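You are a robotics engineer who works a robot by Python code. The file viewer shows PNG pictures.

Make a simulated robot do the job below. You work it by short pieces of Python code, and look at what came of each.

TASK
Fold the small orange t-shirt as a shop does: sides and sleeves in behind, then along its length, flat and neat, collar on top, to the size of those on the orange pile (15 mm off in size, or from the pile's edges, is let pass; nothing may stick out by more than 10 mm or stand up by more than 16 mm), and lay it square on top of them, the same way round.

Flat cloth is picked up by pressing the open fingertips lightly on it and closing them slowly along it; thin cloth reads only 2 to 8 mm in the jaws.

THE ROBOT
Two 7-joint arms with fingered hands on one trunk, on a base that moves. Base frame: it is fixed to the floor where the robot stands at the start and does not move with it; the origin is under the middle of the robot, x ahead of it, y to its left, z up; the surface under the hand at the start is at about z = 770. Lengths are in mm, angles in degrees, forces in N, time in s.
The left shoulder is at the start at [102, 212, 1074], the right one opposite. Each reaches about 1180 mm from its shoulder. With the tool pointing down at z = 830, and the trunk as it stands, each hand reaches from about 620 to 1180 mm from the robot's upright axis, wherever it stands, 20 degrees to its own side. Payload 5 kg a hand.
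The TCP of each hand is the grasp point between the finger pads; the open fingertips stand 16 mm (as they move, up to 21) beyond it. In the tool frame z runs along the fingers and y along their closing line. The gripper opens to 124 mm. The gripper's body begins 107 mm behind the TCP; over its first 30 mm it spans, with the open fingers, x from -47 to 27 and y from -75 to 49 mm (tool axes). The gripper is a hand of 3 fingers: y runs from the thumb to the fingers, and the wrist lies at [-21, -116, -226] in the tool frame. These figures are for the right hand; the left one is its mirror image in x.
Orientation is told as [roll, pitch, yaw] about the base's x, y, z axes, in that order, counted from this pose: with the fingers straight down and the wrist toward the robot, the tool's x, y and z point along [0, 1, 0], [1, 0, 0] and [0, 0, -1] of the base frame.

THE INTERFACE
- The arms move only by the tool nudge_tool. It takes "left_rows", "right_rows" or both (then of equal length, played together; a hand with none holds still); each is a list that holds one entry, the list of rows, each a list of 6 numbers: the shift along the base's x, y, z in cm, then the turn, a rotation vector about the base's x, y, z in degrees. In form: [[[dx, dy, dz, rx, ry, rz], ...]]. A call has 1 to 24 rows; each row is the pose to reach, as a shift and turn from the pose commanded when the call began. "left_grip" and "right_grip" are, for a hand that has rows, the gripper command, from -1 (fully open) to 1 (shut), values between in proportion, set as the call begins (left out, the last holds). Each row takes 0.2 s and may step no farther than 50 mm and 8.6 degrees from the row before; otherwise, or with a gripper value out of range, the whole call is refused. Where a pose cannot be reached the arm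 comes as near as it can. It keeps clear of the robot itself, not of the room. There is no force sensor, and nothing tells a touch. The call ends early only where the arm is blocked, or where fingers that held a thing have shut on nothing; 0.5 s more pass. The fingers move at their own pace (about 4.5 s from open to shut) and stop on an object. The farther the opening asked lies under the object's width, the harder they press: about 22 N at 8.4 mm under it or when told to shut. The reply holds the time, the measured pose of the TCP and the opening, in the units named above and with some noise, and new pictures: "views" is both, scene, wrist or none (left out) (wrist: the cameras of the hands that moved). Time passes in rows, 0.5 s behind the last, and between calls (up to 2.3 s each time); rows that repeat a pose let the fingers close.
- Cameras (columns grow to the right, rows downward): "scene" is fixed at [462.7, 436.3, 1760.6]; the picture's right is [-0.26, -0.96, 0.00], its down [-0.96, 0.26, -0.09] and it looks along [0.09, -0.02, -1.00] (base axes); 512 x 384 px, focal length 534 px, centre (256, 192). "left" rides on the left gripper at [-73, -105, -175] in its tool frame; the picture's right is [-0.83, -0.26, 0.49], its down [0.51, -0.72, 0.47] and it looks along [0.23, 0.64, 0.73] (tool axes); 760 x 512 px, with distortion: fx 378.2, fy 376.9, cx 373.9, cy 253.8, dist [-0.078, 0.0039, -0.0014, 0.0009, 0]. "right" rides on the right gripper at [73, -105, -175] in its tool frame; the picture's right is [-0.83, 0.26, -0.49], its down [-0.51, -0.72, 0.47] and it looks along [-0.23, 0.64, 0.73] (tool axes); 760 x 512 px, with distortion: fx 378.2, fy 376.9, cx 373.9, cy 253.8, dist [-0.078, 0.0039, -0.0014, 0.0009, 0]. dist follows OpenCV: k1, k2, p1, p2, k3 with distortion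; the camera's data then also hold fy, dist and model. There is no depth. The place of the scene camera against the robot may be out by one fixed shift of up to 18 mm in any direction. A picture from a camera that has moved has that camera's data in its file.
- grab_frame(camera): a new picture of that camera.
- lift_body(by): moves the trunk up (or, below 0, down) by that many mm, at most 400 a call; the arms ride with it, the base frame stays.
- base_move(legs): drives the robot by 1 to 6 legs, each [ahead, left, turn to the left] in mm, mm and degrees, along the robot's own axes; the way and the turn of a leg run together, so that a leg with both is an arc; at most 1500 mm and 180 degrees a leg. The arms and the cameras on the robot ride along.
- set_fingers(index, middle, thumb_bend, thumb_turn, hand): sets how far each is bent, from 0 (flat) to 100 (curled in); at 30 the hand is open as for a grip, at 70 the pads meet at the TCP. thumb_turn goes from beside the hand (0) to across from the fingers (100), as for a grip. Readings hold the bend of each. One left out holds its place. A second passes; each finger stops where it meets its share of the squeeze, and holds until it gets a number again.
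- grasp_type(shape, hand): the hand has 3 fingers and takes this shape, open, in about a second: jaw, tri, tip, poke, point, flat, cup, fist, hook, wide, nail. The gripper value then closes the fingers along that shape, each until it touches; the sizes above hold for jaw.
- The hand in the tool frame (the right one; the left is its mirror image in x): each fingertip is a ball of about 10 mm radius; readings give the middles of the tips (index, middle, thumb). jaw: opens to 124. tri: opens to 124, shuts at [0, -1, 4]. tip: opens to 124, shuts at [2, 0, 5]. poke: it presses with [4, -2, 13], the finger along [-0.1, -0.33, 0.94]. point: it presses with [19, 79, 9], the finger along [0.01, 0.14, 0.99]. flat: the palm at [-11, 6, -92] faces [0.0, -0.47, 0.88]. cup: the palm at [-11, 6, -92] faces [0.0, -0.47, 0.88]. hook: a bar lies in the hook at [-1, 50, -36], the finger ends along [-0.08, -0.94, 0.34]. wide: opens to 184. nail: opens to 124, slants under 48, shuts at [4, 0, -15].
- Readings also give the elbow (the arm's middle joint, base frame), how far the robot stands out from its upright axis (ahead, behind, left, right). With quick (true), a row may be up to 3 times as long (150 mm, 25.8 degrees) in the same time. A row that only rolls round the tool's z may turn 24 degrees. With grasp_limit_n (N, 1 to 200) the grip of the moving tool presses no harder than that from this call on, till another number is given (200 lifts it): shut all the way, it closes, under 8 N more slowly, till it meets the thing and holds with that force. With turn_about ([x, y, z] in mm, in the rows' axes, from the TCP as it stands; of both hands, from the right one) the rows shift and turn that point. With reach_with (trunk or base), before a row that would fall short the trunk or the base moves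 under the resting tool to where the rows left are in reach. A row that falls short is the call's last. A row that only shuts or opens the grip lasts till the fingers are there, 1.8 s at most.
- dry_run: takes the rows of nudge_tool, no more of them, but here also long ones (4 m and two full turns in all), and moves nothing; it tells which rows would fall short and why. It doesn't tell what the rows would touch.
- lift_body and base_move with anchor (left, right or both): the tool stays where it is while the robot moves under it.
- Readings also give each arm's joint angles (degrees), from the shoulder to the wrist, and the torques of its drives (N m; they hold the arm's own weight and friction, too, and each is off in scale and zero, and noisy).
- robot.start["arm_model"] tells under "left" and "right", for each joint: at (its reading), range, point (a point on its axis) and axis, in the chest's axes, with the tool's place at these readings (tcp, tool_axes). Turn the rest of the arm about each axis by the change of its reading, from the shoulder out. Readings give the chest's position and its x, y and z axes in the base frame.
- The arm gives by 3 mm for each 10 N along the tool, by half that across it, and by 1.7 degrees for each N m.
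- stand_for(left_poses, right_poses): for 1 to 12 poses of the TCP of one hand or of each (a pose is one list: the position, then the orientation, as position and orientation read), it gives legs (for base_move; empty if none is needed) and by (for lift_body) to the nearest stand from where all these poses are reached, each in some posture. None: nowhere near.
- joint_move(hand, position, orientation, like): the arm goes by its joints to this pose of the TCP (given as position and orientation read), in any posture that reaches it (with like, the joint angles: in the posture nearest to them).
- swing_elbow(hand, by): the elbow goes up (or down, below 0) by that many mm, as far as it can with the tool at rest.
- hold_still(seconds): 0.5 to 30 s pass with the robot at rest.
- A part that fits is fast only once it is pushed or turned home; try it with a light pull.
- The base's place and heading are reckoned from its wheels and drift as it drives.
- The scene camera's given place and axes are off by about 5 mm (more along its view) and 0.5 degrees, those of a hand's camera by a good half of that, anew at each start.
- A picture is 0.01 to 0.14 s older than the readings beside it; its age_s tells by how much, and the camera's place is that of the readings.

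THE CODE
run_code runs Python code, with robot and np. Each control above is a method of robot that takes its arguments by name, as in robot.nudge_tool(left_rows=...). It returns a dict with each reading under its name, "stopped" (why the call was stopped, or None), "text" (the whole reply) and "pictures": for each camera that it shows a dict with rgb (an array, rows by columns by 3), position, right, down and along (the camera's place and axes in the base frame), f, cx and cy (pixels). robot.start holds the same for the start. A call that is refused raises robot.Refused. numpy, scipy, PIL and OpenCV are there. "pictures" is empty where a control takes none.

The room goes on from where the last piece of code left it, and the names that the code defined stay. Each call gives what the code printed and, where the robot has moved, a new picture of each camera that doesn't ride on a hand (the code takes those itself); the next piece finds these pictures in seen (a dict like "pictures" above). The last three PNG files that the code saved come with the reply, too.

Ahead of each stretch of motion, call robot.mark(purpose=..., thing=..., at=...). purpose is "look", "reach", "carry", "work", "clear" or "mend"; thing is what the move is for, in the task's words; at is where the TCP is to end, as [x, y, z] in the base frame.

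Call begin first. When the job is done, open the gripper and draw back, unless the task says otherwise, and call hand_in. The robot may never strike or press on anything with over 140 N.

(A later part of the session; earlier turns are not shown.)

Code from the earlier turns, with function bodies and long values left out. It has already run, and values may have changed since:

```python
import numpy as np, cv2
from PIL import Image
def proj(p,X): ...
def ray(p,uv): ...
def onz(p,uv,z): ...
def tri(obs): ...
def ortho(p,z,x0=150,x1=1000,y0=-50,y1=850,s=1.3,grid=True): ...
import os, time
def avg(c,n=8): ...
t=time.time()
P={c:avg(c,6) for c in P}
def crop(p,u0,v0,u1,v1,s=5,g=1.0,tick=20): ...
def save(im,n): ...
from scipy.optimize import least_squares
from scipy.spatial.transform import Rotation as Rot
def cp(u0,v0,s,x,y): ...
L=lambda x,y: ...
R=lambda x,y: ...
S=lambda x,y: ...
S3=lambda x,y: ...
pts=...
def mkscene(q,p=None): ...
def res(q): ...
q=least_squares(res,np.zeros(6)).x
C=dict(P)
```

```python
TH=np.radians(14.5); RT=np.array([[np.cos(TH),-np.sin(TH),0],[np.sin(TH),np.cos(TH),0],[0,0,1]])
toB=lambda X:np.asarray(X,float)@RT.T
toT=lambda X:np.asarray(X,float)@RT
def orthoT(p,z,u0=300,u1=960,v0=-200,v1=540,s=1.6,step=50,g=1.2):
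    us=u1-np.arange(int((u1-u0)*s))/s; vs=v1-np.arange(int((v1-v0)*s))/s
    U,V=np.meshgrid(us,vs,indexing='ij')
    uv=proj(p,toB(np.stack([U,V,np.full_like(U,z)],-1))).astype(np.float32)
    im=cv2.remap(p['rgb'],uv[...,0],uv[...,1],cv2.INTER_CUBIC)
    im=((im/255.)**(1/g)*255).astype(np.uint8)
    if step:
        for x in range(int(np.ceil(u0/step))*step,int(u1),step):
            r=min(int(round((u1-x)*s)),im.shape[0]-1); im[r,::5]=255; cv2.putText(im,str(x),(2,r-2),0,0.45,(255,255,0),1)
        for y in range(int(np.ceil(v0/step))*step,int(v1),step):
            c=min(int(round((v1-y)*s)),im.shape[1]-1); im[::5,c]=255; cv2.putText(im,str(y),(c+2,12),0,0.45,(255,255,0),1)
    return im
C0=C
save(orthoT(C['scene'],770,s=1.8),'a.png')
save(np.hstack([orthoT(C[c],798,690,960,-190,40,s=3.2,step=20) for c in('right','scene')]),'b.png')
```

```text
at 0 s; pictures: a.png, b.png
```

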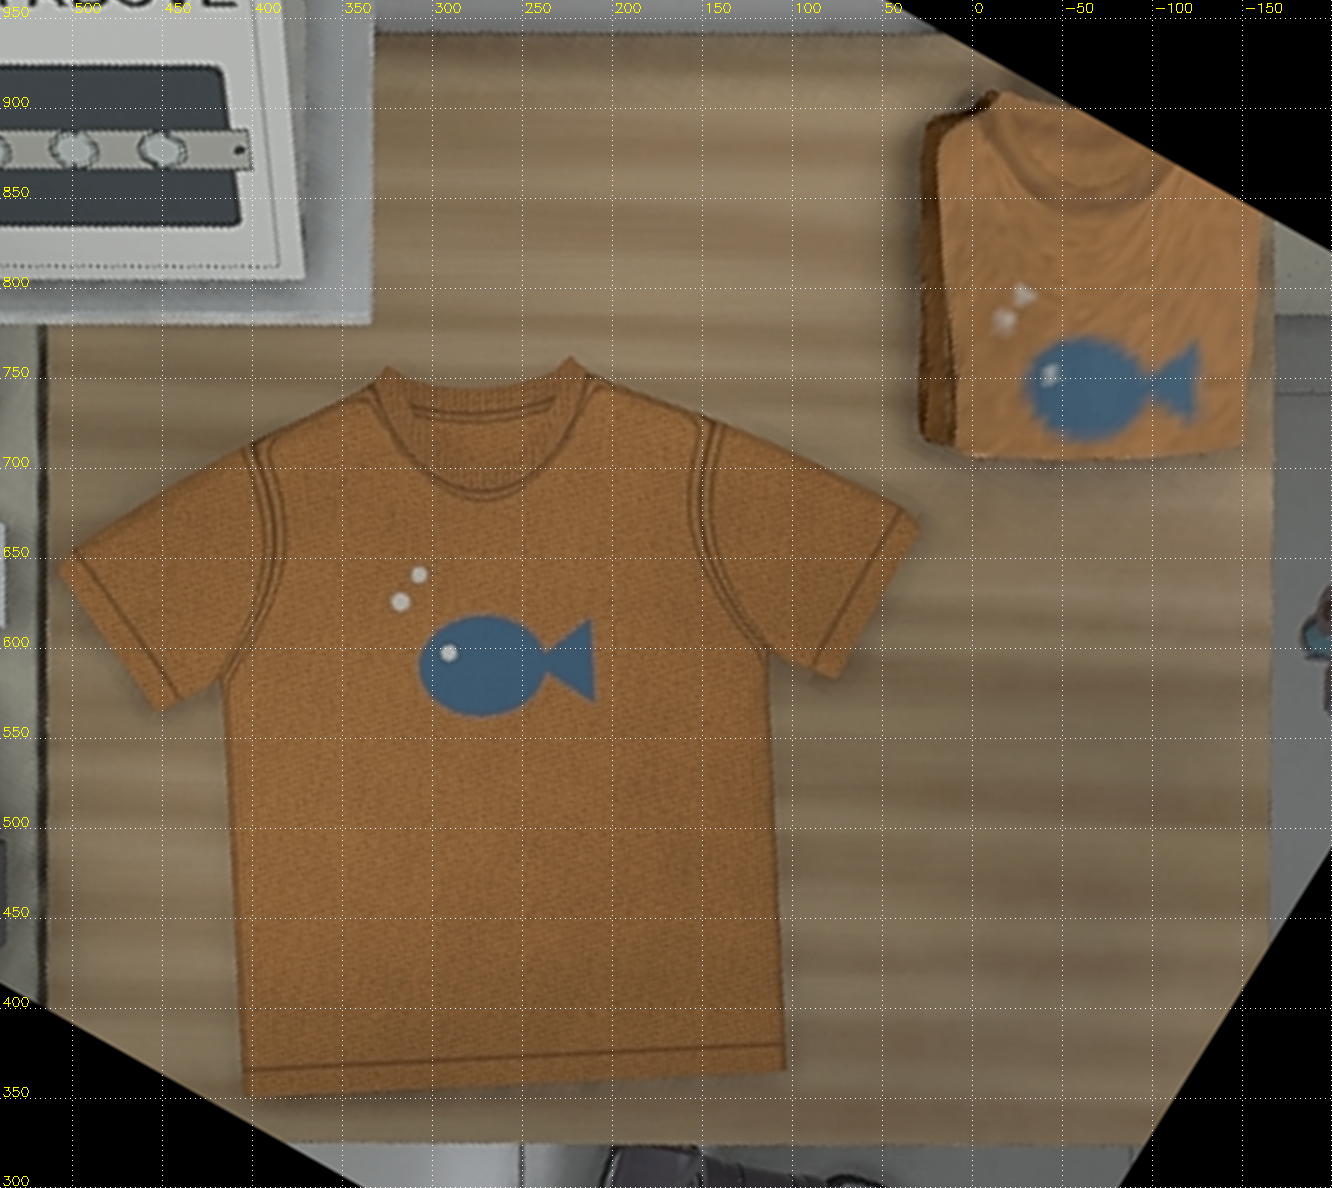

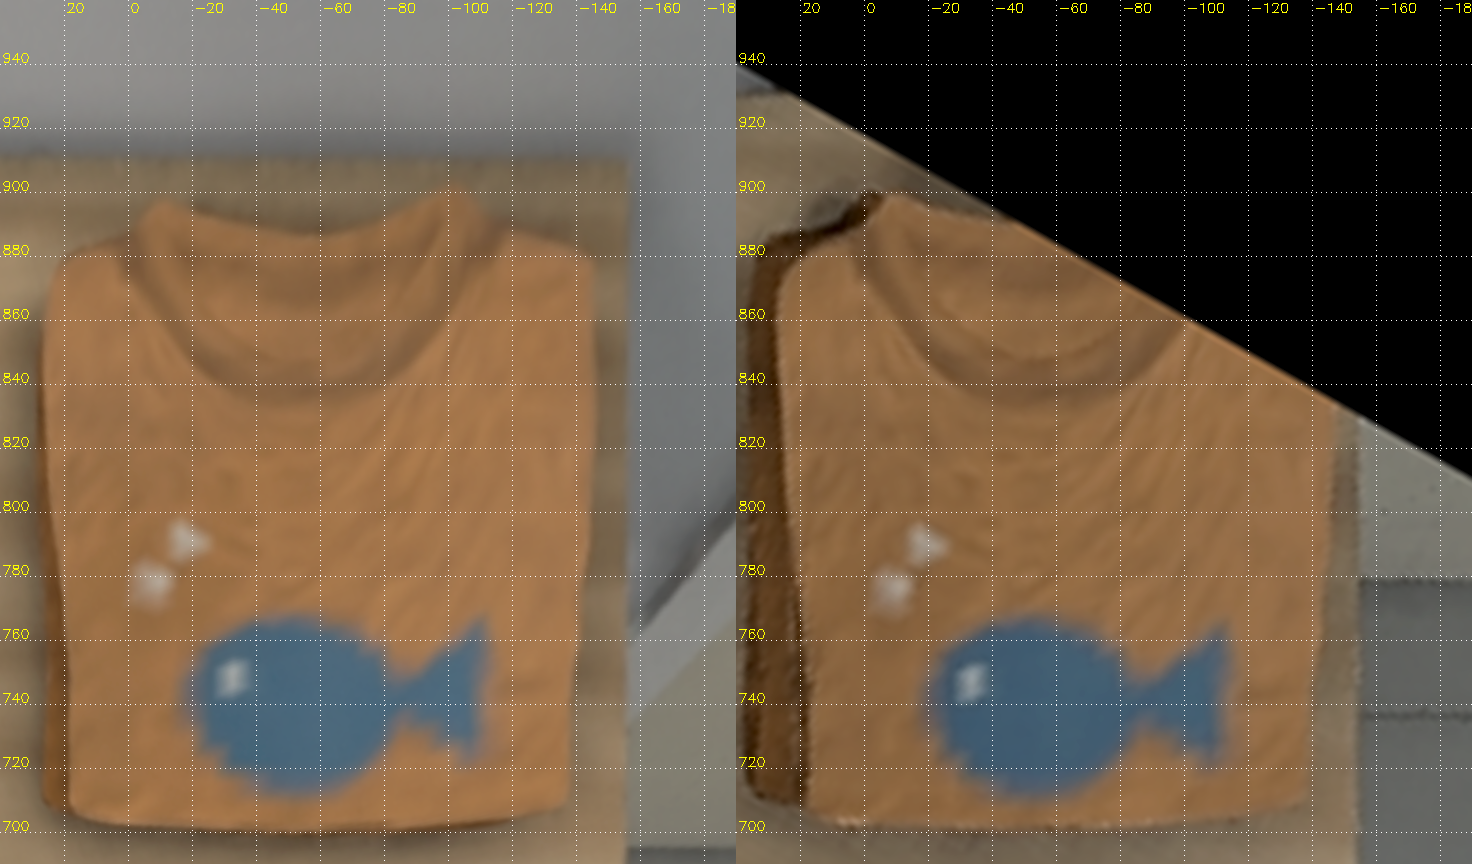

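```python
AM=robot.start['arm_model']
R0=np.array([[0,1,0],[1,0,0],[0,0,-1]],float).T
def ori2R(o): return Rot.from_euler('xyz',o,degrees=True).as_matrix()@R0
def R2ori(Rm): return Rot.from_matrix(Rm@R0.T).as_euler('xyz',degrees=True)
def rv(ax,deg): return Rot.from_rotvec(np.asarray(ax,float)/np.linalg.norm(ax)*np.radians(deg)).as_matrix()
def rod(a,t):
    K=np.array([[0,-a[2],a[1]],[a[2],0,-a[0]],[-a[1],a[0],0]]); return np.eye(3)+np.sin(t)*K+(1-np.cos(t))*K@K
def fk(h,q):
    m=AM[h]; Rm=np.eye(3); t=np.zeros(3); pts=[]; axs=[]
    for i in range(7):
        p=np.array(m['point'][i]); a=np.array(m['axis'][i]); a=a/np.linalg.norm(a)
        pts.append(Rm@p+t); axs.append(Rm@a)
        Ri=rod(a,np.radians(q[i]-m['at'][i])); t=Rm@(p-Ri@p)+t; Rm=Rm@Ri
    return Rm@np.array(m['tcp'])+t, Rm@np.array(m['tool_axes']).T, np.array(pts), np.array(axs)
def ik(h,p,Rm,q0,it=60):
    rg=np.array(AM[h]['range']); mid=rg.mean(1); half=(rg[:,1]-rg[:,0])/2; q=np.array(q0,float)
    for k in range(it):
        x,Rx,pts,axs=fk(h,q)
        e=np.r_[(p-x)/300,Rot.from_matrix(Rm@Rx.T).as_rotvec()]
        J=np.vstack([np.cross(axs,x-pts).T/300,axs.T])
        Ji=J.T@np.linalg.inv(J@J.T+1e-4*np.eye(6))
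        g=-((q-mid)/half)**5*0.25*(k<it-6)
        dq=Ji@e+(np.eye(7)-Ji@J)@g
        dq*=min(1,0.3/np.abs(dq).max()) if np.abs(dq).max()>0 else 1
        q=np.clip(q+np.degrees(dq),rg[:,0],rg[:,1])
    return q,np.linalg.norm(e)*300,np.min(np.minimum(q-rg[:,0],rg[:,1]-q))
CH_p=np.array(robot.start['chest position']); CH_R=np.array(robot.start['chest axes']).T
print(CH_p+CH_R@fk('right',AM['right']['at'])[0], R2ori(CH_R@fk('right',AM['right']['at'])[1]))
Z=[0,0,1];U=[1,0,0];V=[0,1,0]
def RTool(yaw,tiltU=0,pitch=0): # table frame; tiltU>0: fingers point to +v ; pitch>0: fingers point to +u
    return rv(U,tiltU)@rv(V,-pitch)@rv(Z,yaw)@R0
keys={'right':[((702,185,790),RTool(93)),((690,235,955),RTool(90,25)),((680,60,785),RTool(90,30)),((680,232,790),RTool(90)),((680,62,955),RTool(90,-10)),((680,232,785),RTool(90,-25)),
               ((530,82,790),RTool(20)),((895,-125,1010),RTool(20,0,45)),((715,-125,815),RTool(20,0,45))],
      'left':[((386,169,790),RTool(-87)),((374,235,955),RTool(-90,25)),((364,60,785),RTool(-90,30)),((364,232,790),RTool(-90)),((364,62,955),RTool(-90,-10)),((364,232,785),RTool(-90,-25)),
               ((530,210,790),RTool(-20)),((895,5,1010),RTool(-20,0,45)),((715,5,815),RTool(-20,0,45))]}
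for ub,vb,hd in [(0,0,-14.5),(-100,0,0),(-200,0,0),(-200,100,0),(-280,100,0),(-200,0,10)]:
    Rb=rv(Z,hd); print('stand',ub,vb,hd)
    for h in keys:
        q=AM[h]['at']; out=[]
        for p,Rm in keys[h]:
            pc=CH_R.T@(Rb.T@(np.array(p)-[ub,vb,0])-CH_p); Rc=CH_R.T@Rb.T@Rm
            q,e,m=ik(h,pc,Rc,q); out.append(f'{e:.0f}/{m:.0f}')
        print('  ',h,out)
print(robot.stand_for(left_poses=[list(toB(p))+list(R2ori(RT@Rm)) for p,Rm in keys['left']],right_poses=[list(toB(p))+list(R2ori(RT@Rm)) for p,Rm in keys['right']]))
```

```text
[668.89402  63.12045 983.8386 ] [0.0528708  0.39303275 0.05524918]
stand 0 0 -14.5
   right ['0/22', '0/23', '0/39', '0/19', '0/32', '0/7', '0/15', '0/39', '0/17']
   left ['103/0', '77/0', '123/0', '77/0', '150/0', '0/2', '84/0', '0/21', '0/5']
stand -100 0 0
   right ['0/35', '0/34', '0/47', '0/31', '0/31', '0/21', '0/19', '0/47', '0/22']
   left ['0/8', '0/9', '0/3', '0/8', '0/5', '0/15', '0/11', '32/0', '0/2']
stand -200 0 0
   right ['0/24', '0/26', '0/39', '0/22', '0/28', '0/7', '0/33', '0/54', '0/37']
   left ['0/22', '0/22', '0/2', '0/21', '0/19', '0/11', '100/0', '250/0', '59/0']
stand -200 100 0
   right ['0/34', '0/34', '0/36', '0/33', '0/27', '0/23', '0/28', '0/60', '0/38']
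   left ['0/17', '0/14', '80/0', '0/19', '0/13', '0/16', '147/0', '372/0', '141/0']
stand -280 100 0
   right ['59/11', '0/24', '0/30', '0/20', '0/23', '22/11', '0/40', '0/51', '0/51']
   left ['0/14', '0/10', '102/0', '0/21', '0/10', '0/13', '202/0', '473/0', '203/0']
stand -200 0 10
   right ['0/40', '0/40', '0/42', '0/37', '0/29', '0/27', '0/26', '0/59', '0/32']
   left ['0/15', '0/12', '82/0', '0/22', '0/12', '0/12', '168/0', '409/0', '174/0']
{'stopped': None, 'text': 'legs: [[0.0, 0.0, 30.0]]\nby: 100.0', 'legs': [[0.0, 0.0, 30.0]], 'by': 100.0, 'pictures': {}}
at 0 s; pictures: scene
```

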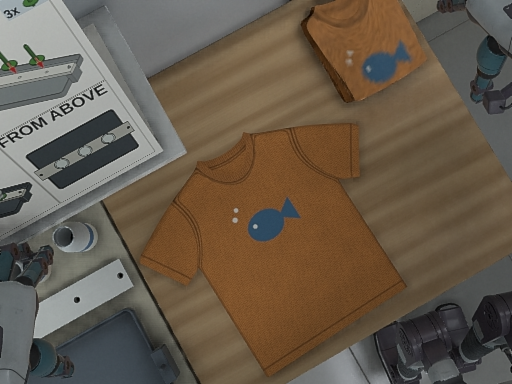

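```python
rng=np.random.default_rng(0)
def ikall(h,p,Rm,n=14):
    rg=np.array(AM[h]['range']); S_=[]
    for i in range(n):
        q,e,m=ik(h,p,Rm,rng.uniform(rg[:,0]*.8,rg[:,1]*.8),it=70)
        if e<1 and not any(np.abs(q-s[0]).max()<20 for s in S_): S_.append((q,m))
    return sorted(S_,key=lambda s:-s[1])
ub,vb,hd=-170,50,0; Rb=rv(Z,hd)
np.set_printoptions(suppress=True,linewidth=170,precision=1)
for h in keys:
    for p,Rm in keys[h]:
        pc=CH_R.T@(Rb.T@(np.array(p)-[ub,vb,0])-CH_p); Rc=CH_R.T@Rb.T@Rm
        print(h,p)
        for q,m in ikall(h,pc,Rc)[:3]:
            pts_=fk(h,q)[2]; W=lambda x:(Rb@(CH_R@x+CH_p)+[ub,vb,0]).round()
            print('    ',q.round(),round(m),'elbow',W(pts_[3]),'w',W(pts_[5]),W(pts_[6]))
```

```text
right (702, 185, 790)
     [115.  12. -76.  60. -78.  70. 129.] 35 elbow [ 400. -224.  990.] w [ 729.   70. 1016.] [728. 104. 972.]
     [104.   6. -50.  60.  79. -84. -51.] 29 elbow [ 381. -182.  909.] w [ 729.   71. 1016.] [728. 104. 972.]
right (690, 235, 955)
     [128.  18. -88.  68. -41.  50. 122.] 41 elbow [ 397. -277. 1087.] w [ 711.   35. 1110.] [ 711.   83. 1085.]
     [115.  15. -64.  68. -66.  61. 132.] 38 elbow [ 396. -255.  997.] w [ 711.   35. 1110.] [ 711.   83. 1085.]
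     [107.   9. -46.  68.  97. -71. -45.] 32 elbow [ 388. -213.  937.] w [ 711.   35. 1111.] [ 711.   83. 1085.]
right (680, 60, 785)
     [ 98.  30. -59.  73. -59.  62. 112.] 53 elbow [ 319. -374.  888.] w [ 701. -153.  922.] [ 701. -102.  901.]
     [ 90.  24. -41.  73. 106. -72. -64.] 43 elbow [ 307. -331.  829.] w [ 701. -153.  923.] [ 701. -102.  901.]
     [ 140.   24. -137.   72. -154.  -50. -116.] 10 elbow [ 371. -337. 1154.] w [ 701. -153.  922.] [ 701. -102.  901.]
right (680, 232, 790)
     [123.  11. -92.  63. -67.  58. 135.] 34 elbow [ 408. -214. 1044.] w [ 701.  116. 1016.] [701. 149. 972.]
     [111.   8. -68.  63.  91. -71. -42.] 31 elbow [ 395. -198.  955.] w [ 701.  116. 1016.] [701. 149. 972.]
right (680, 62, 955)
     [133.  23. -84.  70. -70.  79. 138.] 34 elbow [ 384. -313. 1124.] w [ 701.  -13. 1197.] [ 701.   12. 1148.]
     [125.  21. -70.  70.  99. -87. -40.] 28 elbow [ 390. -302. 1071.] w [ 701.  -13. 1197.] [ 701.   12. 1148.]
right (680, 232, 785)
     [124.  -2. -91.  51. -84.  78. 142.] 21 elbow [ 408. -109. 1054.] w [ 701.  222. 1038.] [701. 234. 985.]
     [119.  -2. -80.  51.  85. -84. -38.] 21 elbow [ 405. -106. 1019.] w [ 701.  222. 1038.] [701. 234. 985.]
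right (530, 82, 790)
     [ 123.   36.  -94.  118. -130.   71. -110.] 26 elbow [ 341. -411. 1047.] w [ 429.   22. 1016.] [460.  34. 972.]
     [107.  34. -75. 118.  45. -82.  60.] 26 elbow [ 325. -402.  943.] w [ 428.   22. 1016.] [460.  34. 972.]
     [ 89.  27. -55. 118.  36. -94.  47.] 21 elbow [ 293. -353.  824.] w [ 428.   22. 1016.] [460.  34. 972.]
right (895, -125, 1010)
     [104.  35. -50.  84.  26. -41.  23.] 58 elbow [ 318. -412.  939.] w [ 664. -185. 1098.] [ 717. -173. 1089.]
     [ 91.  18. -20.  84.  23. -50.  -4.] 41 elbow [ 325. -300.  837.] w [ 664. -185. 1098.] [ 717. -173. 1089.]
     [-36. 141.  66.  84.  14. -28.  81.] 6 elbow [ 310. -440. 1173.] w [ 664. -185. 1098.] [ 717. -173. 1089.]
right (715, -125, 815)
     [ 65.  35. -28. 111.   7. -44.  22.] 33 elbow [ 149. -420.  733.] w [ 484. -185.  903.] [ 537. -173.  894.]
     [ 58.  18. -11. 111.  14. -47.  -5.] 33 elbow [ 131. -303.  662.] w [ 484. -185.  903.] [ 537. -173.  894.]
     [-41. 132.  51. 111. -17. -50. 107.] 15 elbow [ 268. -501. 1126.] w [ 484. -185.  903.] [ 537. -173.  894.]
left (386, 169, 790)
     [112.  62. -81. 127. -82.  57. 153.] 17 elbow [ 179.  669. 1016.] w [ 401.  286. 1016.] [403. 253. 972.]
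     [-30. 123.  54. 127. 112. -37. -35.] 17 elbow [ 199.  649. 1167.] w [ 401.  286. 1016.] [403. 253. 972.]
     [-12. 135.  30. 127. -41.  21. 124.] 12 elbow [ 217.  584. 1286.] w [ 401.  286. 1016.] [403. 253. 972.]
left (374, 235, 955)
     [130.  56. -75. 126. 106. -92. -18.] 18 elbow [ 226.  639. 1100.] w [ 395.  245. 1208.] [ 395.  233. 1155.]
     [-16. 126.  65. 126. 116. -72. -25.] 18 elbow [ 183.  632. 1247.] w [ 395.  245. 1208.] [ 395.  233. 1155.]
     [138.  57. -84. 126. -72.  87. 161.] 11 elbow [ 217.  643. 1134.] w [ 395.  245. 1208.] [ 395.  233. 1155.]
left (364, 60, 785)
     [122.  33. -90. 123.  85. -83.   0.] 21 elbow [ 352.  489. 1040.] w [ 385.   48. 1038.] [385.  41. 984.]
left (364, 232, 790)
     [ -7. 127.  24. 129. -41.  28. 115.] 15 elbow [ 163.  634. 1270.] w [ 385.  348. 1016.] [385. 315. 972.]
     [ 84.  66. -49. 129.  99. -70. -36.] 15 elbow [110. 687. 942.] w [ 385.  348. 1016.] [385. 315. 972.]
     [-25. 114.  49. 129. 117. -42. -47.] 15 elbow [ 138.  687. 1158.] w [ 385.  348. 1016.] [385. 315. 972.]
left (364, 62, 955)
     [105.  48. -53. 129. 102. -69. -13.] 15 elbow [259. 595. 967.] w [ 385.  215. 1157.] [ 385.  175. 1120.]
     [-30. 127.  75. 129. 123. -40. -27.] 15 elbow [ 222.  625. 1192.] w [ 385.  215. 1157.] [ 385.  175. 1120.]
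     [139.  55. -93. 129. -64.  46. 158.] 14 elbow [ 231.  630. 1141.] w [ 385.  215. 1157.] [ 385.  175. 1120.]
left (364, 232, 785)
     [ 62.  70. -34. 123. -57.  56. 117.] 21 elbow [ 37. 705. 925.] w [385. 432. 940.] [385. 384. 915.]
     [ 84.  76. -61. 123. -48.  48. 110.] 21 elbow [ 51. 718. 990.] w [385. 432. 940.] [385. 384. 915.]
     [ 48.  55. -11. 123. 111. -72. -54.] 21 elbow [ 23. 647. 804.] w [385. 432. 940.] [385. 384. 915.]
left (530, 210, 790)
     [ 116.   59.  -86.  123. -125.   64. -129.] 21 elbow [ 206.  652. 1027.] w [ 429.  270. 1016.] [460. 258. 972.]
     [ 82.  49. -44. 123.  48. -82.  36.] 21 elbow [187. 607. 860.] w [ 428.  270. 1016.] [460. 258. 972.]
     [-27. 128.  50. 123.  56. -45.  67.] 19 elbow [ 226.  621. 1193.] w [ 428.  270. 1016.] [460. 258. 972.]
left (895, 5, 1010)
     [100.   9. -40.  78.   6. -52.  21.] 32 elbow [368. 315. 883.] w [ 664.   65. 1098.] [ 717.   53. 1089.]
     [ 132.   22.  -95.   78. -163.   44. -111.] 1 elbow [ 386.  410. 1111.] w [ 664.   65. 1098.] [ 717.   53. 1089.]
left (715, 5, 815)
     [ 81.  23. -54. 106. -12. -58.  44.] 38 elbow [262. 424. 767.] w [484.  65. 903.] [537.  53. 894.]
at 0 s; pictures: none, as the robot has not moved
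```

```python
seed={'right':[104,20,-60,70,70,-80,-40],'left':[84,60,-49,120,95,-70,-30]}
for ub,vb,hd,dz,pit,dx in [(-120,0,12,150,36.7,0),(-120,0,12,150,20,-60),(-80,0,12,150,20,-60),(-150,30,5,150,20,-60),(-150,30,5,150,36.7,0),(-60,0,15,200,15,-80),(-100,40,8,100,28,-30)]:
    Rb=rv(Z,hd); cR=rv(V,pit); cp_=CH_p+[dx,0,dz]; print('stand',ub,vb,hd,dz,pit)
    for h in keys:
        q=seed[h]; out=[]
        for p,Rm in keys[h]:
            pc=cR.T@(Rb.T@(np.array(p)-[ub,vb,0])-cp_); Rc=cR.T@Rb.T@Rm
            q,e,m=ik(h,pc,Rc,q); el=Rb@(cR@fk(h,q)[2][3]+cp_)+[ub,vb,0]
            out.append(f'{e:.0f}/{m:.0f}/z{el[2]:.0f}')
        print('  ',h,*out)
```

```text
stand -120 0 12 150 36.7
   right 0/47/z998 0/47/z979 0/48/z878 0/43/z988 0/38/z1127 0/35/z1074 0/21/z1007 0/45/z1072 0/30/z971
   left 0/23/z1000 0/15/z1179 0/23/z1074 0/22/z1053 0/14/z1044 0/31/z943 0/26/z950 0/32/z1006 0/40/z853
stand -120 0 12 150 20
   right 0/41/z1021 0/42/z1001 0/45/z900 0/38/z1010 0/38/z1139 0/29/z1087 0/29/z1015 0/55/z1073 0/38/z955
   left 0/31/z1010 0/23/z1198 0/31/z1088 0/30/z1049 0/22/z1049 0/40/z932 0/35/z959 0/28/z1040 0/38/z877
stand -80 0 12 150 20
   right 0/44/z1010 0/45/z989 0/48/z886 0/41/z997 0/39/z1138 0/33/z1082 0/24/z1012 0/48/z1077 0/32/z968
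   left 0/25/z1012 0/17/z1197 0/25/z1084 0/25/z1059 0/16/z1052 0/34/z943 0/29/z955 0/31/z1016 0/40/z862
stand -150 30 5 150 20
   right 0/30/z1045 0/34/z1028 0/41/z932 0/29/z1035 0/36/z1145 0/16/z1101 0/35/z1005 0/62/z1063 0/46/z920
   left 0/31/z1015 0/24/z1195 0/33/z1089 0/30/z1059 0/23/z1054 0/39/z933 0/35/z957 0/31/z1038 0/40/z879
stand -150 30 5 150 36.7
   right 0/37/z1013 0/39/z996 0/44/z897 0/35/z1005 0/37/z1131 0/26/z1079 0/27/z1000 0/55/z1054 0/37/z929
   left 0/23/z1007 0/15/z1177 0/25/z1076 0/22/z1067 0/15/z1050 0/30/z949 0/26/z951 0/35/z1002 0/42/z855
stand -60 0 15 200 15
   right 0/46/z1037 0/47/z1013 0/48/z919 0/42/z1018 0/42/z1156 0/35/z1102 0/26/z1021 0/48/z1101 0/36/z992
   left 0/30/z1035 0/19/z1216 0/29/z1090 0/30/z1075 0/19/z1070 0/40/z970 0/34/z967 0/28/z1044 0/36/z896
stand -100 40 8 100 28
   right 0/45/z982 0/45/z961 0/45/z854 0/43/z973 0/36/z1115 0/34/z1061 0/19/z1005 0/48/z1050 0/29/z946
   left 0/19/z980 0/14/z1170 0/22/z1075 0/17/z1034 0/13/z1030 0/25/z923 0/22/z945 0/34/z994 0/41/z831
at 0 s; pictures: none, as the robot has not moved
```

```python
def show(r):
    for h in('left','right'):
        p=np.array(r[h+'_position']); print(h,'T',toT(p).round(1),'ori',r[h+'_orientation'],'w',r[h+'_width'],'q',np.round(r[h+'_joint angles']),'elb',toT(r[h+'_elbow']).round())
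    print('t',r['time'],'stopped',r['stopped'])
robot.mark(purpose='reach',thing='small orange t-shirt',at=list(toB([700,186,860])))
r=robot.base_move(legs=[[-120,0,26.5]]); show(r); print(r['robot x, y, heading'])
if not r['stopped']:
    r=robot.lift_body(by=160); show(r); print(r['text'])
```

```text
left T [ 183.8  783.9 1086.6] ori [0.3, 0.1, 26.4] w 123.8 q [ -9.  73.  90. 106.  90. -98.  -1.] elb [-233.  675. 1003.]
right T [522.2 204.4 983.4] ori [0.1, 0.4, 26.6] w 123.8 q [136.  27. -83. 118.  66. -96.  88.] elb [ 489. -274. 1154.]
t 2.4 stopped None
[-119.9, -26.3, 26.6]
left T [ 183.9  784.4 1245.2] ori [0.2, -0.2, 26.6] w 123.8 q [  19.   73.   61.  104.   82. -106.   -1.] elb [-187.  683. 1120.]
right T [ 522.5  204.4 1142.6] ori [0.3, 0.5, 26.8] w 123.8 q [ 106.   20.  -58.  114.   50. -114.   72.] elb [ 470. -224. 1151.]
t 5.0 stopped None
time: 5.0
left_position: [-18.4, 805.5, 1245.2]
left_orientation: [0.2, -0.2, 26.6]
left_width: 123.8
left_shape: jaw
left_bend: [30.0, 30.0, 30.0, 97.0]
left_fingertips: [[-8.5, 70.5, 4.1], [15.7, 72.5, 5.1], [0.1, -71.4, 2.4]]
left_joint angles: [19.4, 73.3, 61.0, 103.8, 81.5, -106.1, -1.1]
left_joint torques: [11.53, 41.26, 9.51, 2.39, -0.06, 0.39, 0.11]
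left_elbow: [-352.1, 614.1, 1120.1]
right_position: [454.7, 328.7, 1142.6]
right_orientation: [0.3, 0.5, 26.8]
right_width: 123.8
right_shape: jaw
right_bend: [30.0, 30.0, 30.0, 97.0]
right_fingertips: [[8.6, 71.0, 4.2], [-16.6, 72.2, 4.3], [0.3, -72.1, 2.3]]
right_joint angles: [105.9, 19.7, -58.3, 114.2, 49.8, -113.8, 72.3]
right_joint torques: [43.14, 0.26, 16.42, 3.51, -0.99, 0.52, 0.11]
right_elbow: [510.8, -99.0, 1151.1]
trunk travel left (down, up): [-423.0, 141.0]
robot x, y, heading: [-119.9, -26.2, 26.6]
stands out: [760.0, 260.0, 790.0, 430.0]
chest position: [-65.4, -1.4, 1238.2]
chest axes: [[0.7897, 0.3946, -0.4697], [-0.4471, 0.8945, -0.0001], [0.4201, 0.2101, 0.8828]]
at 5 s; pictures: scene
```

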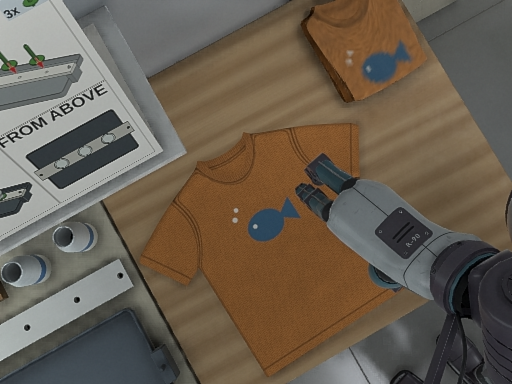

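```python
last=r
P1={c:avg(c,3) for c in('left','right')}
save(P1['left']['rgb'],'a.png'); save(P1['right']['rgb'],'b.png'); save(orthoT(P1['right'],770,s=1.8),'c.png')
def chest(r): return np.array(r['chest position']),np.array(r['chest axes']).T
def ikT(h,p,Rm,q0,r=None):
    cp_,cR=chest(r or last)
    q,e,m=ik(h,cR.T@(toB(p)-cp_),cR.T@RT@Rm,q0)
    return q,e,m,toT(cR@fk(h,q)[2][3]+cp_)
for h in keys:
    q=seed[h]
    for p,Rm in keys[h]:
        q,e,m,el=ikT(h,p,Rm,q); print(h,p,q.round(),round(e),round(m),el.round())
```

```text
right (702, 185, 790) [ 87.  21. -60.  68.  84. -67. -48.] 0 44 [ 420. -247. 1009.]
right (690, 235, 955) [ 83.  22. -44.  79.  92. -62. -46.] 0 45 [ 407. -263.  989.]
right (680, 60, 785) [ 62.  28. -26.  76.  98. -68. -71.] 0 47 [ 301. -339.  888.]
right (680, 232, 790) [ 86.  18. -60.  70.  78. -66. -40.] 0 41 [ 417. -223.  998.]
right (680, 62, 955) [103.  37. -70.  85.  92. -76. -33.] 0 39 [ 435. -362. 1135.]
right (680, 232, 785) [ 99.  10. -80.  59.  77. -76. -31.] 0 33 [ 452. -141. 1081.]
right (530, 82, 790) [ 82.  43. -76. 120.  27. -78.  68.] 0 24 [ 361. -415. 1013.]
right (895, -125, 1010) [ 85.  53. -59.  94.   3. -38.  56.] 0 50 [ 340. -487. 1075.]
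right (715, -125, 815) [ 51.  55. -48. 110. -29. -43.  74.] 0 34 [ 211. -528.  966.]
left (386, 169, 790) [ 75.  48. -66. 118.  85. -64. -41.] 0 26 [  96.  607. 1005.]
left (374, 235, 955) [111.  49. -85. 125.  92. -82. -26.] 0 19 [ 171.  626. 1191.]
left (364, 60, 785) [ 99.  25. -96. 117.  70. -79.  -8.] 0 27 [ 290.  478. 1082.]
left (364, 232, 790) [ 79.  56. -71. 118.  93. -62. -51.] 0 26 [  60.  646. 1052.]
left (364, 62, 955) [ 87.  42. -65. 126.  94. -63. -28.] 0 18 [ 169.  586. 1048.]
left (364, 232, 785) [ 49.  50. -37. 109. 110. -69. -74.] 0 35 [-24. 601. 938.]
left (530, 210, 790) [ 69.  41. -56. 114.  40. -68.  28.] 0 30 [106. 566. 954.]
left (895, 5, 1010) [ 91.   7. -62.  73.  -0. -38.  42.] 0 30 [ 327.  343. 1024.]
left (715, 5, 815) [ 65.  16. -62.  94. -25. -41.  52.] 0 39 [180. 385. 866.]
at 5 s; pictures: a.png, b.png, c.png
```

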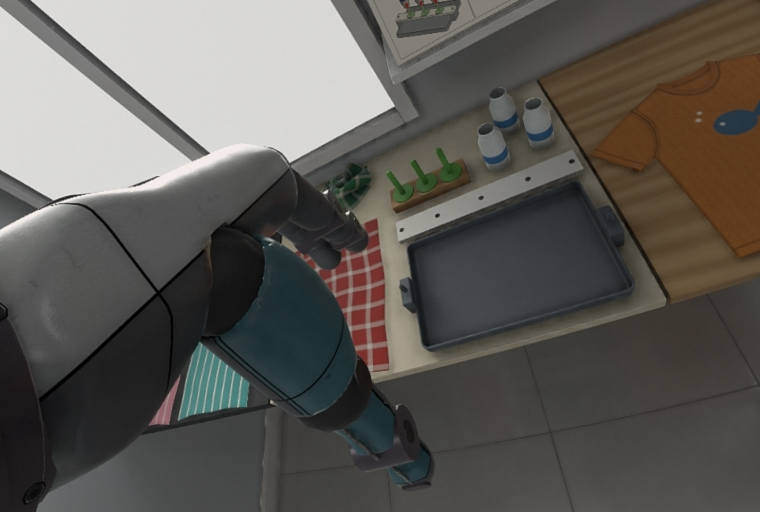

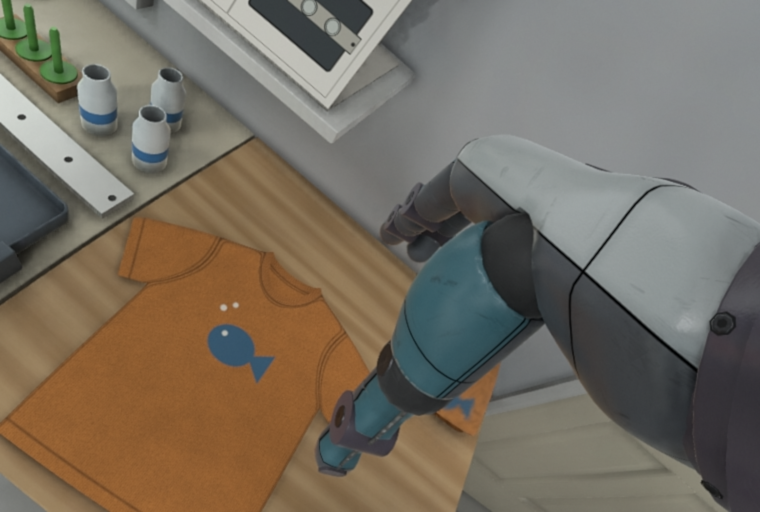

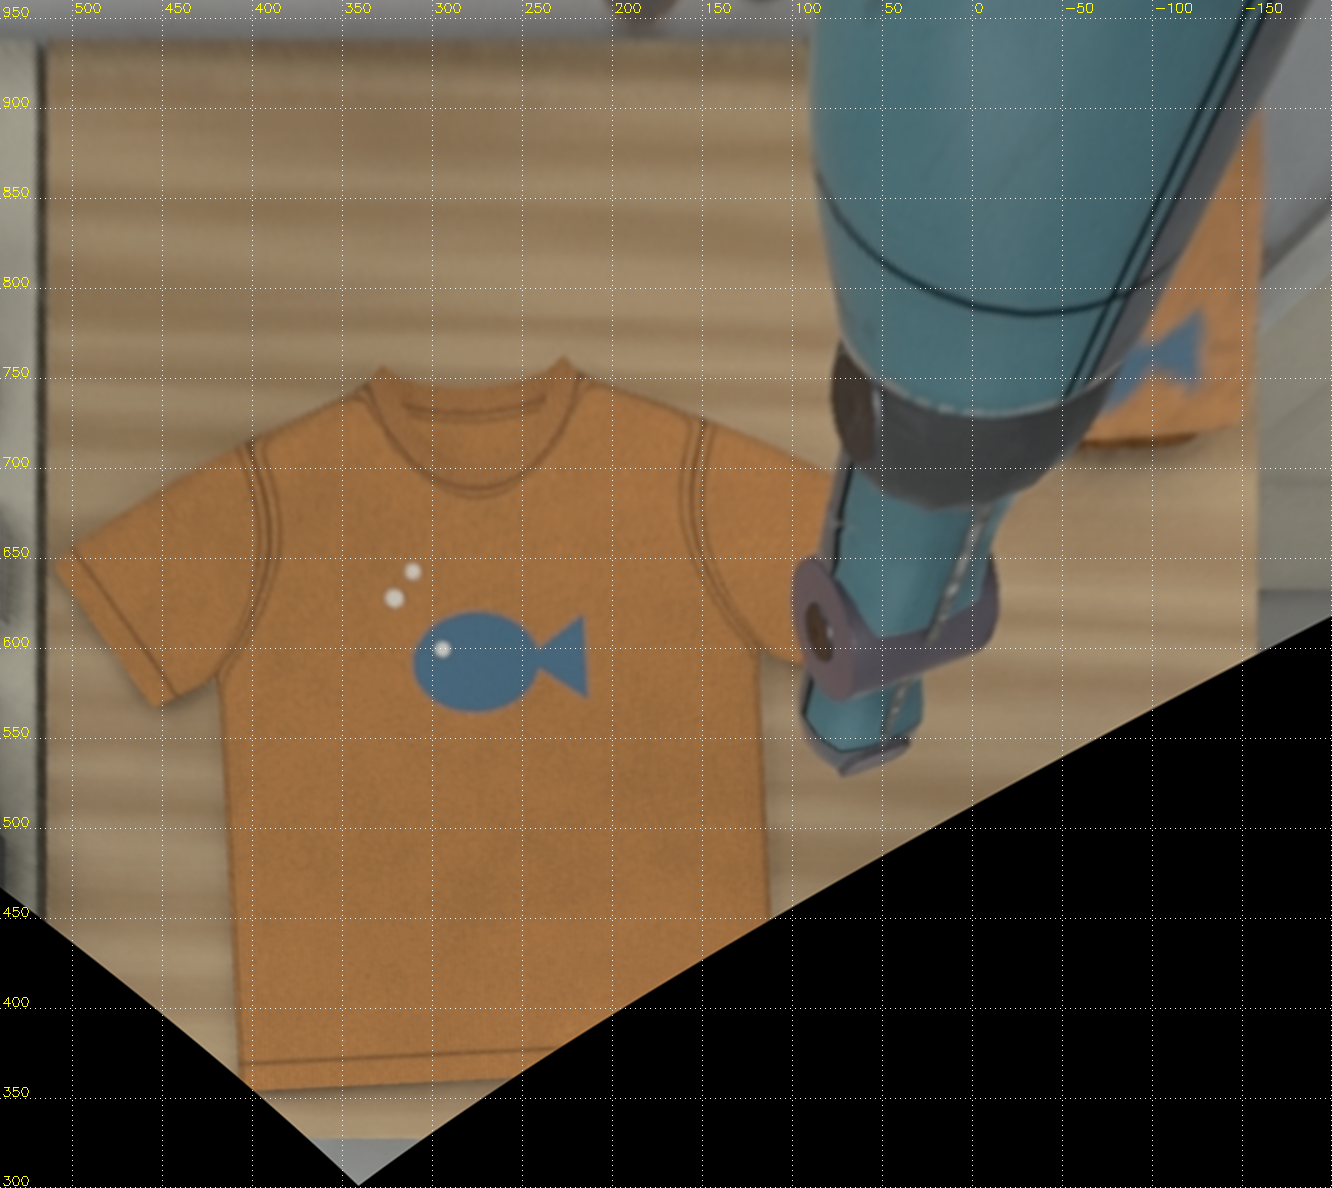

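```python
from scipy.spatial.transform import Slerp
def meas(r,h): return toT(r[h+'_position']), RT.T@ori2R(r[h+'_orientation'])
CMD={h:meas(last,h) for h in('left','right')}
def mkrows(h,poses):
    p0,R0_=CMD[h]
    return [[list(map(float,np.r_[toB(np.array(p)-p0)/10,np.degrees(Rot.from_matrix(RT@Rm@R0_.T@RT.T).as_rotvec())])) for p,Rm in poses]]
LOG=[]
def go(left=None,right=None,lg=None,rg=None,views=None,dry=False,**kw):
    global last
    a=dict(kw)
    if left is not None: a['left_rows']=mkrows('left',left)
    if right is not None: a['right_rows']=mkrows('right',right)
    if dry: return robot.dry_run(**a)['text']
    if lg is not None: a['left_grip']=lg
    if rg is not None: a['right_grip']=rg
    if views: a['views']=views
    r=robot.nudge_tool(**a); last=r; LOG.append(r)
    for h,ps in(('left',left),('right',right)):
        if ps is not None:
            CMD[h]=(np.array(ps[-1][0],float),ps[-1][1])
            if r['stopped']: CMD[h]=meas(r,h)
    show(r); return r
def path(h,way,n,ease=True,start=None):
    # smooth path through waypoints [(p,R),...] from the commanded pose
    from scipy.interpolate import PchipInterpolator as PI
    w=[start or CMD[h]]+list(way); ps=np.array([x[0] for x in w],float); Rs=Rot.from_matrix([x[1] for x in w])
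    d=np.linalg.norm(np.diff(ps,axis=0),axis=1)+np.degrees((Rs[1:]*Rs[:-1].inv()).magnitude())*1.0+1e-6
    t=np.r_[0,np.cumsum(d)]/d.sum(); x=np.arange(1,n+1)/n
    if ease: x=0.5*x+0.5*(1-np.cos(np.pi*x))/2
    x=np.clip(x,0,t[-1])
    return list(zip(PI(t,ps)(x),Slerp(t,Rs)(x).as_matrix()))
gw=lambda w:float(1-2*w/124)
# shirt frame
O=np.array([760.5,277.]); ang=2.7
ax=np.array([np.cos(np.radians(ang)),np.sin(np.radians(ang))]); lx=np.array([-ax[1],ax[0]])
SW=lambda s,w,z:np.r_[O-s*ax+w*lx,z]
pR=SW(60,-86,850); pL=SW(376,-86,900); print(pR,pL)
ql,e,m,el=ikT('left',pL,RTool(-90+ang),seed['left']); print(ql,e,m,el)
cp_,cR=chest(last); q0=np.array(last['left_joint angles'])
for t in np.linspace(0,1,7):
    x,Rx,pp,_=fk('left',q0+(ql-q0)*t); print(toT(cR@x+cp_).round(),toT(cR@pp[3]+cp_).round(),toT(cR@pp[5]+cp_).round())
rr=path('right',[(pR+[-30,0,110],RTool(72)),(pR,RTool(90+ang))],15)
print(go(right=rr,dry=True))
```

```text
[704.6 188.3 850. ] [389.  173.4 900. ]
[ 86.   50.  -65.7 122.   93.  -68.4 -35.5] 8.096268021093427e-14 22.035042394342554 [ 120.4  624.2 1065.1]
[ 184.  785. 1245.] [-187.  683. 1120.] [  66.  780. 1470.]
[ 267.  729. 1162.] [-153.  679. 1084.] [ 157.  755. 1390.]
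[ 345.  640. 1090.] [-107.  672. 1055.] [ 248.  698. 1318.]
[ 405.  524. 1032.] [ -53.  664. 1036.] [ 327.  612. 1258.]
[436. 395. 986.] [   5.  652. 1031.] [ 383.  504. 1209.]
[429. 271. 944.] [  64.  639. 1041.] [ 409.  391. 1167.]
[389. 173. 900.] [ 120.  624. 1065.] [ 405.  290. 1126.]
every row is in reach
right fingertips at the last pose, as now bent (base frame): [[605.0, 424.0, 847.0], [628.0, 432.0, 846.0], [655.0, 290.0, 849.0]]
at 5 s; pictures: scene
```

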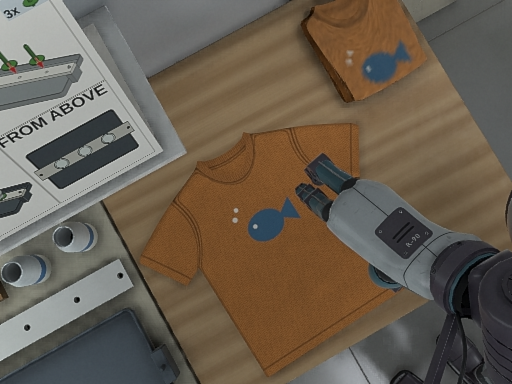

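```python
robot.mark(purpose='reach',thing='small orange t-shirt, right fold line at the shoulder',at=list(toB(pR)))
r=go(right=rr,rg=gw(46)); print(r['right_fingertips'],r['right_bend'])
robot.mark(purpose='reach',thing='small orange t-shirt, right fold line at the hem',at=list(toB(pL)))
r=robot.joint_move(hand='left',position=list(map(float,toB(pL))),orientation=list(map(float,R2ori(RT@RTool(-90+ang)))),like=list(map(float,ql)))
last=r; CMD['left']=(pL.copy(),RTool(-90+ang)); show(r); print(r['chest position'])
P2={c:avg(c,3) for c in('left','right')}
save(P2['left']['rgb'],'a.png'); save(P2['right']['rgb'],'b.png')
save(np.hstack([orthoT(P2[c],770,300,900,0,450,s=1.6) for c in P2]),'c.png')
```

```text
left T [ 183.7  784.2 1246.2] ori [0.3, -0.2, 26.6] w 123.8 q [  20.   73.   61.  104.   82. -106.   -1.] elb [-187.  683. 1121.]
right T [704.2 188.3 850.1] ori [-0.4, -0.1, 107.1] w 46.3 q [ 92.  23. -62.  71.  86. -68. -44.] elb [ 435. -256. 1043.]
t 8.3 stopped None
[[7.8, 32.2, 5.3], [-15.2, 33.4, 5.1], [0.5, -34.7, 3.6]] [55.0, 55.0, 55.0, 100.0]
left T [388.7 173.6 900.2] ori [0.0, 0.2, -72.7] w 123.8 q [ 87.  50. -67. 122.  93. -68. -35.] elb [ 121.  626. 1069.]
right T [703.8 188.6 851.3] ori [-0.5, 0.0, 107.0] w 46.3 q [ 92.  23. -63.  71.  86. -68. -44.] elb [ 435. -257. 1043.]
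t 13.5 stopped None
[-65.7, -1.5, 1237.7]
at 14 s; pictures: scene, a.png, b.png, c.png
```

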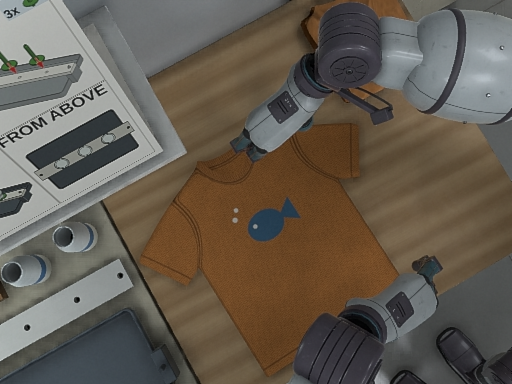

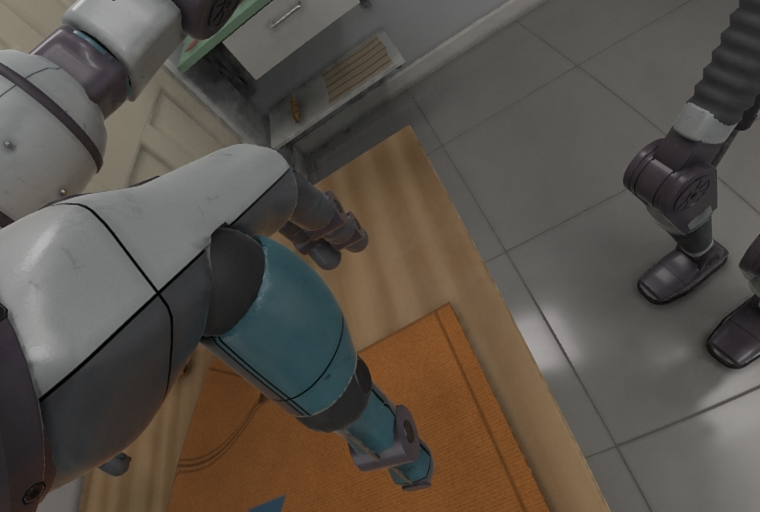

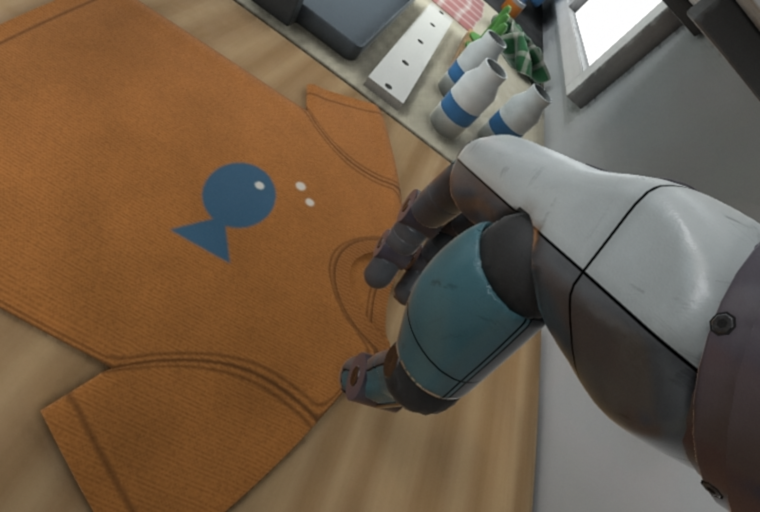

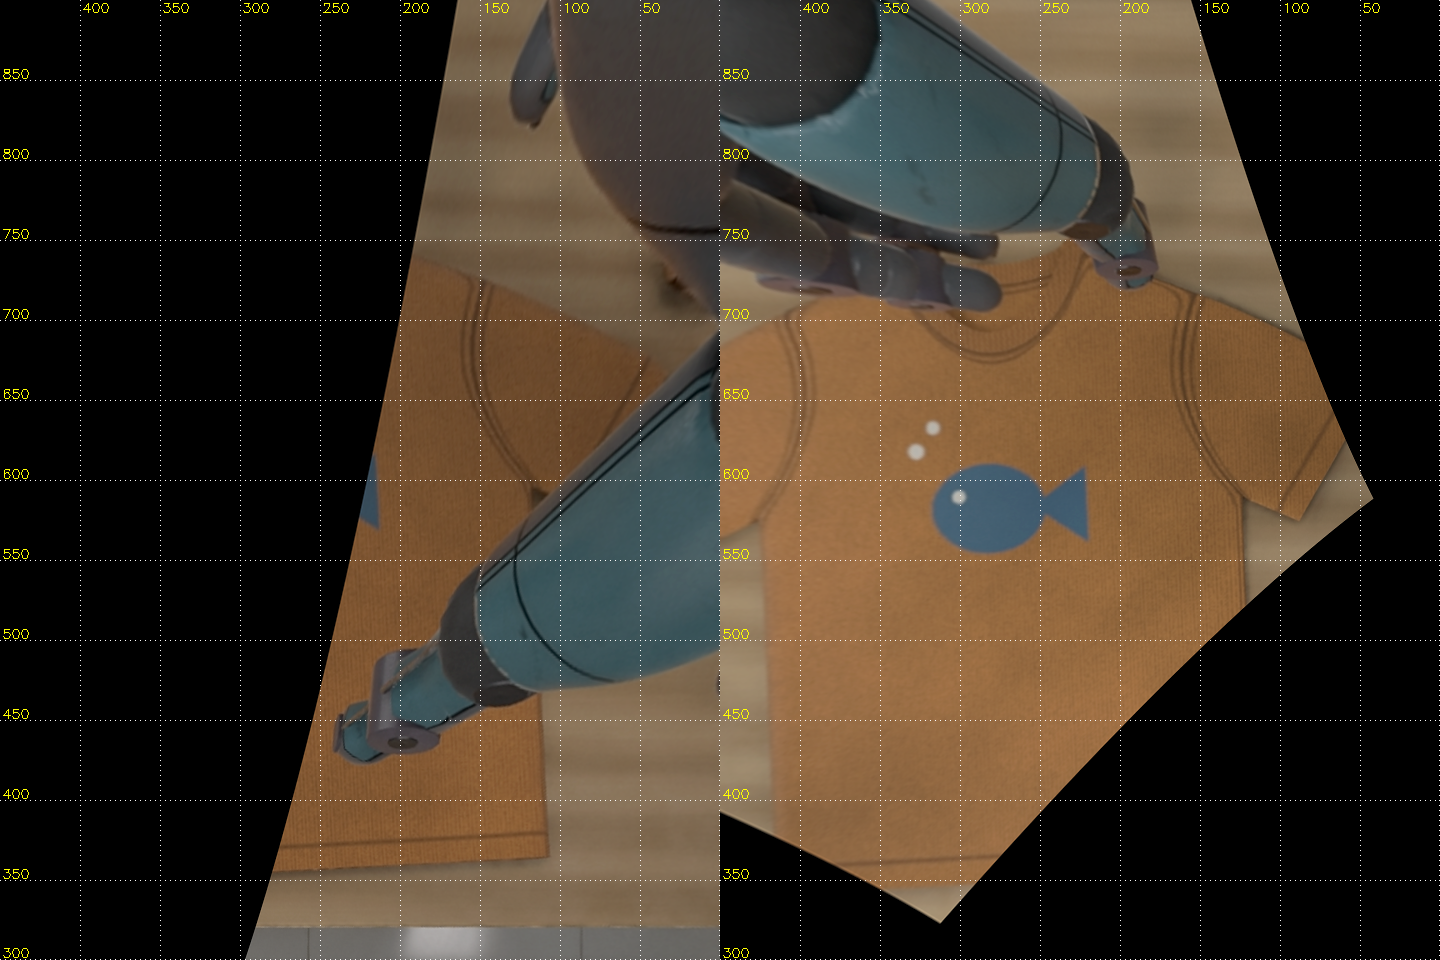

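```python
def feat(im):
    g=np.log(im.astype(np.float32)+8); a=g.mean(2); b=g[...,0]-g[...,2]
    f=lambda x:cv2.GaussianBlur(x,(0,0),2.0)-cv2.GaussianBlur(x,(0,0),8)
    return np.dstack([f(a),f(b)]).astype(np.float32)
def match(pref,p,uv,z=770,hw=22,sr=18,s=2.0):
    A=feat(orthoT(pref,z,uv[0]-hw-10,uv[0]+hw+10,uv[1]-hw-10,uv[1]+hw+10,s=s,step=0,g=1))[20:-20,20:-20]
    B=feat(orthoT(p,z,uv[0]-hw-sr-10,uv[0]+hw+sr+10,uv[1]-hw-sr-10,uv[1]+hw+sr+10,s=s,step=0,g=1))[20:-20,20:-20]
    m=cv2.matchTemplate(B,A,cv2.TM_CCOEFF_NORMED); i,j=np.unravel_index(m.argmax(),m.shape)
    if not(0<i<m.shape[0]-1 and 0<j<m.shape[1]-1): return np.zeros(2),0
    di=(m[i-1,j]-m[i+1,j])/(2*(m[i-1,j]-2*m[i,j]+m[i+1,j])); dj=(m[i,j-1]-m[i,j+1])/(2*(m[i,j-1]-2*m[i,j]+m[i,j+1]))
    return np.array([sr-(i+di)/s,sr-(j+dj)/s]),m.max()
FP=dict(eye=(597,291),bub=(633,312),tail=(594,222),pitR=(599,113),cuffR=(583,76),slvR=(668,30),seamR=(722,148),neck=(688,272),colL=(752,327),colR=(756,220),seamL=(708,398),pitL=(583,417),cuffL=(565,451),slvL=(644,505),hemR=(368,106),hemL=(353,402))
def adj(p,q):
    p=dict(p); Rm=Rot.from_rotvec(np.radians(toB(q[3:6]))).as_matrix(); p['position']=p['position']+toB(q[:3])
    for k in('right','down','along'): p[k]=Rm@p[k]
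    return p
def register(p,names=None,thr=0.7,verbose=True):
    ob=[]
    for n,uv in FP.items():
        if names and n not in names: continue
        d,sc=match(C0['scene'],p,uv)
        if sc>thr:
            ob.append((toB([*uv,770]),proj(p,toB([*(uv+d),770]))))
            if verbose: print('   ',n,d.round(1),round(float(sc),2))
    f=lambda q:np.r_[np.concatenate([(proj(adj(p,q),X)-u)/1.0 for X,u in ob]),q[:3]/6,q[3:]/0.6]
    s=least_squares(f,np.zeros(6),loss='soft_l1'); print('  dpose',s.x.round(2).tolist(),'rms',np.sqrt(np.mean(s.fun[:-6]**2)).round(2)); return s.x
for nm,p in(('L0',P['left']),('R1',P1['right']),('L1',P1['left']),('L2',P2['left']),('R2',P2['right'])):
    print(nm); q=register(p)
def tips(r,h): return np.array(r[h+'_position'])+np.array(r[h+'_fingertips'])@ori2R(r[h+'_orientation']).T
ims=[]
for h in('left','right'):
    im=crop(P2[h],290,200,470,500,4,1.5)
    for X in tips(last,h):
        uv=proj(P2[h],X); d=(X-P2[h]['position'])@P2[h]['along']
        cv2.circle(im,(int((uv[0]-290+.5)*4),int((uv[1]-200+.5)*4)),int(10*378/d*4),(255,255,0),1)
    ims.append(im)
save(np.hstack(ims),'a.png')
```

```text
L0
    eye [-0.5  0.3] 0.97
    bub [-0.3 -0.1] 0.98
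    tail [-0.4  0.9] 0.76
    seamR [-2.6  0.3] 0.93
    neck [-0.6 -0.5] 0.82
    colL [-0.6 -0.7] 0.92
    colR [-1.9  0.2] 0.89
    seamL [ 0.3 -1.1] 0.94
    pitL [-0.3  0.5] 0.8
    cuffL [ 0.8 -0.4] 0.76
    slvL [ 2.  -0.1] 0.73
  dpose [-1.23, 1.46, 0.48, -0.22, 0.02, 0.39] rms 0.34
R1
    eye [2.1 3.5] 0.99
    bub [1.9 3.5] 0.98
    tail [2.2 4.1] 0.99
    seamR [0.5 5.1] 0.92
    neck [1.6 3.8] 0.78
    colL [0.2 2.9] 0.9
    colR [0.1 4.6] 0.91
    seamL [0.3 2.7] 0.91
    pitL [1.8 2.3] 0.84
    cuffL [2.  2.3] 0.85
    slvL [0.4 0.6] 0.96
  dpose [-3.86, -2.82, 4.99, -0.06, -0.02, -0.11] rms 0.22
L1
    eye [-3.2  6.6] 0.98
    bub [-3.2  6.6] 0.97
    colL [-4.8  6.5] 0.77
    colR [-6.5  8.5] 0.83
    seamL [-3.8  5.2] 0.87
    pitL [-2.9  6.2] 0.81
    slvL [-0.2  7.4] 0.9
  dpose [-0.48, -1.47, -0.43, -0.41, -0.08, 0.11] rms 0.44
L2
    seamR [-1.8  4.3] 0.77
    hemR [-0.7  3.7] 0.86
  dpose [0.72, -2.43, 0.34, -0.13, -0.03, -0.11] rms 0.03
R2
    eye [-7.9 10.2] 0.97
    bub [-8.1  9.9] 0.98
    tail [-8.  10.3] 0.96
    seamR [-9.1 10.6] 0.72
    cuffL [-8.5 14. ] 0.76
  dpose [6.77, -8.61, 3.12, -0.57, -0.3, -0.01] rms 0.32
at 14 s; pictures: a.png
```

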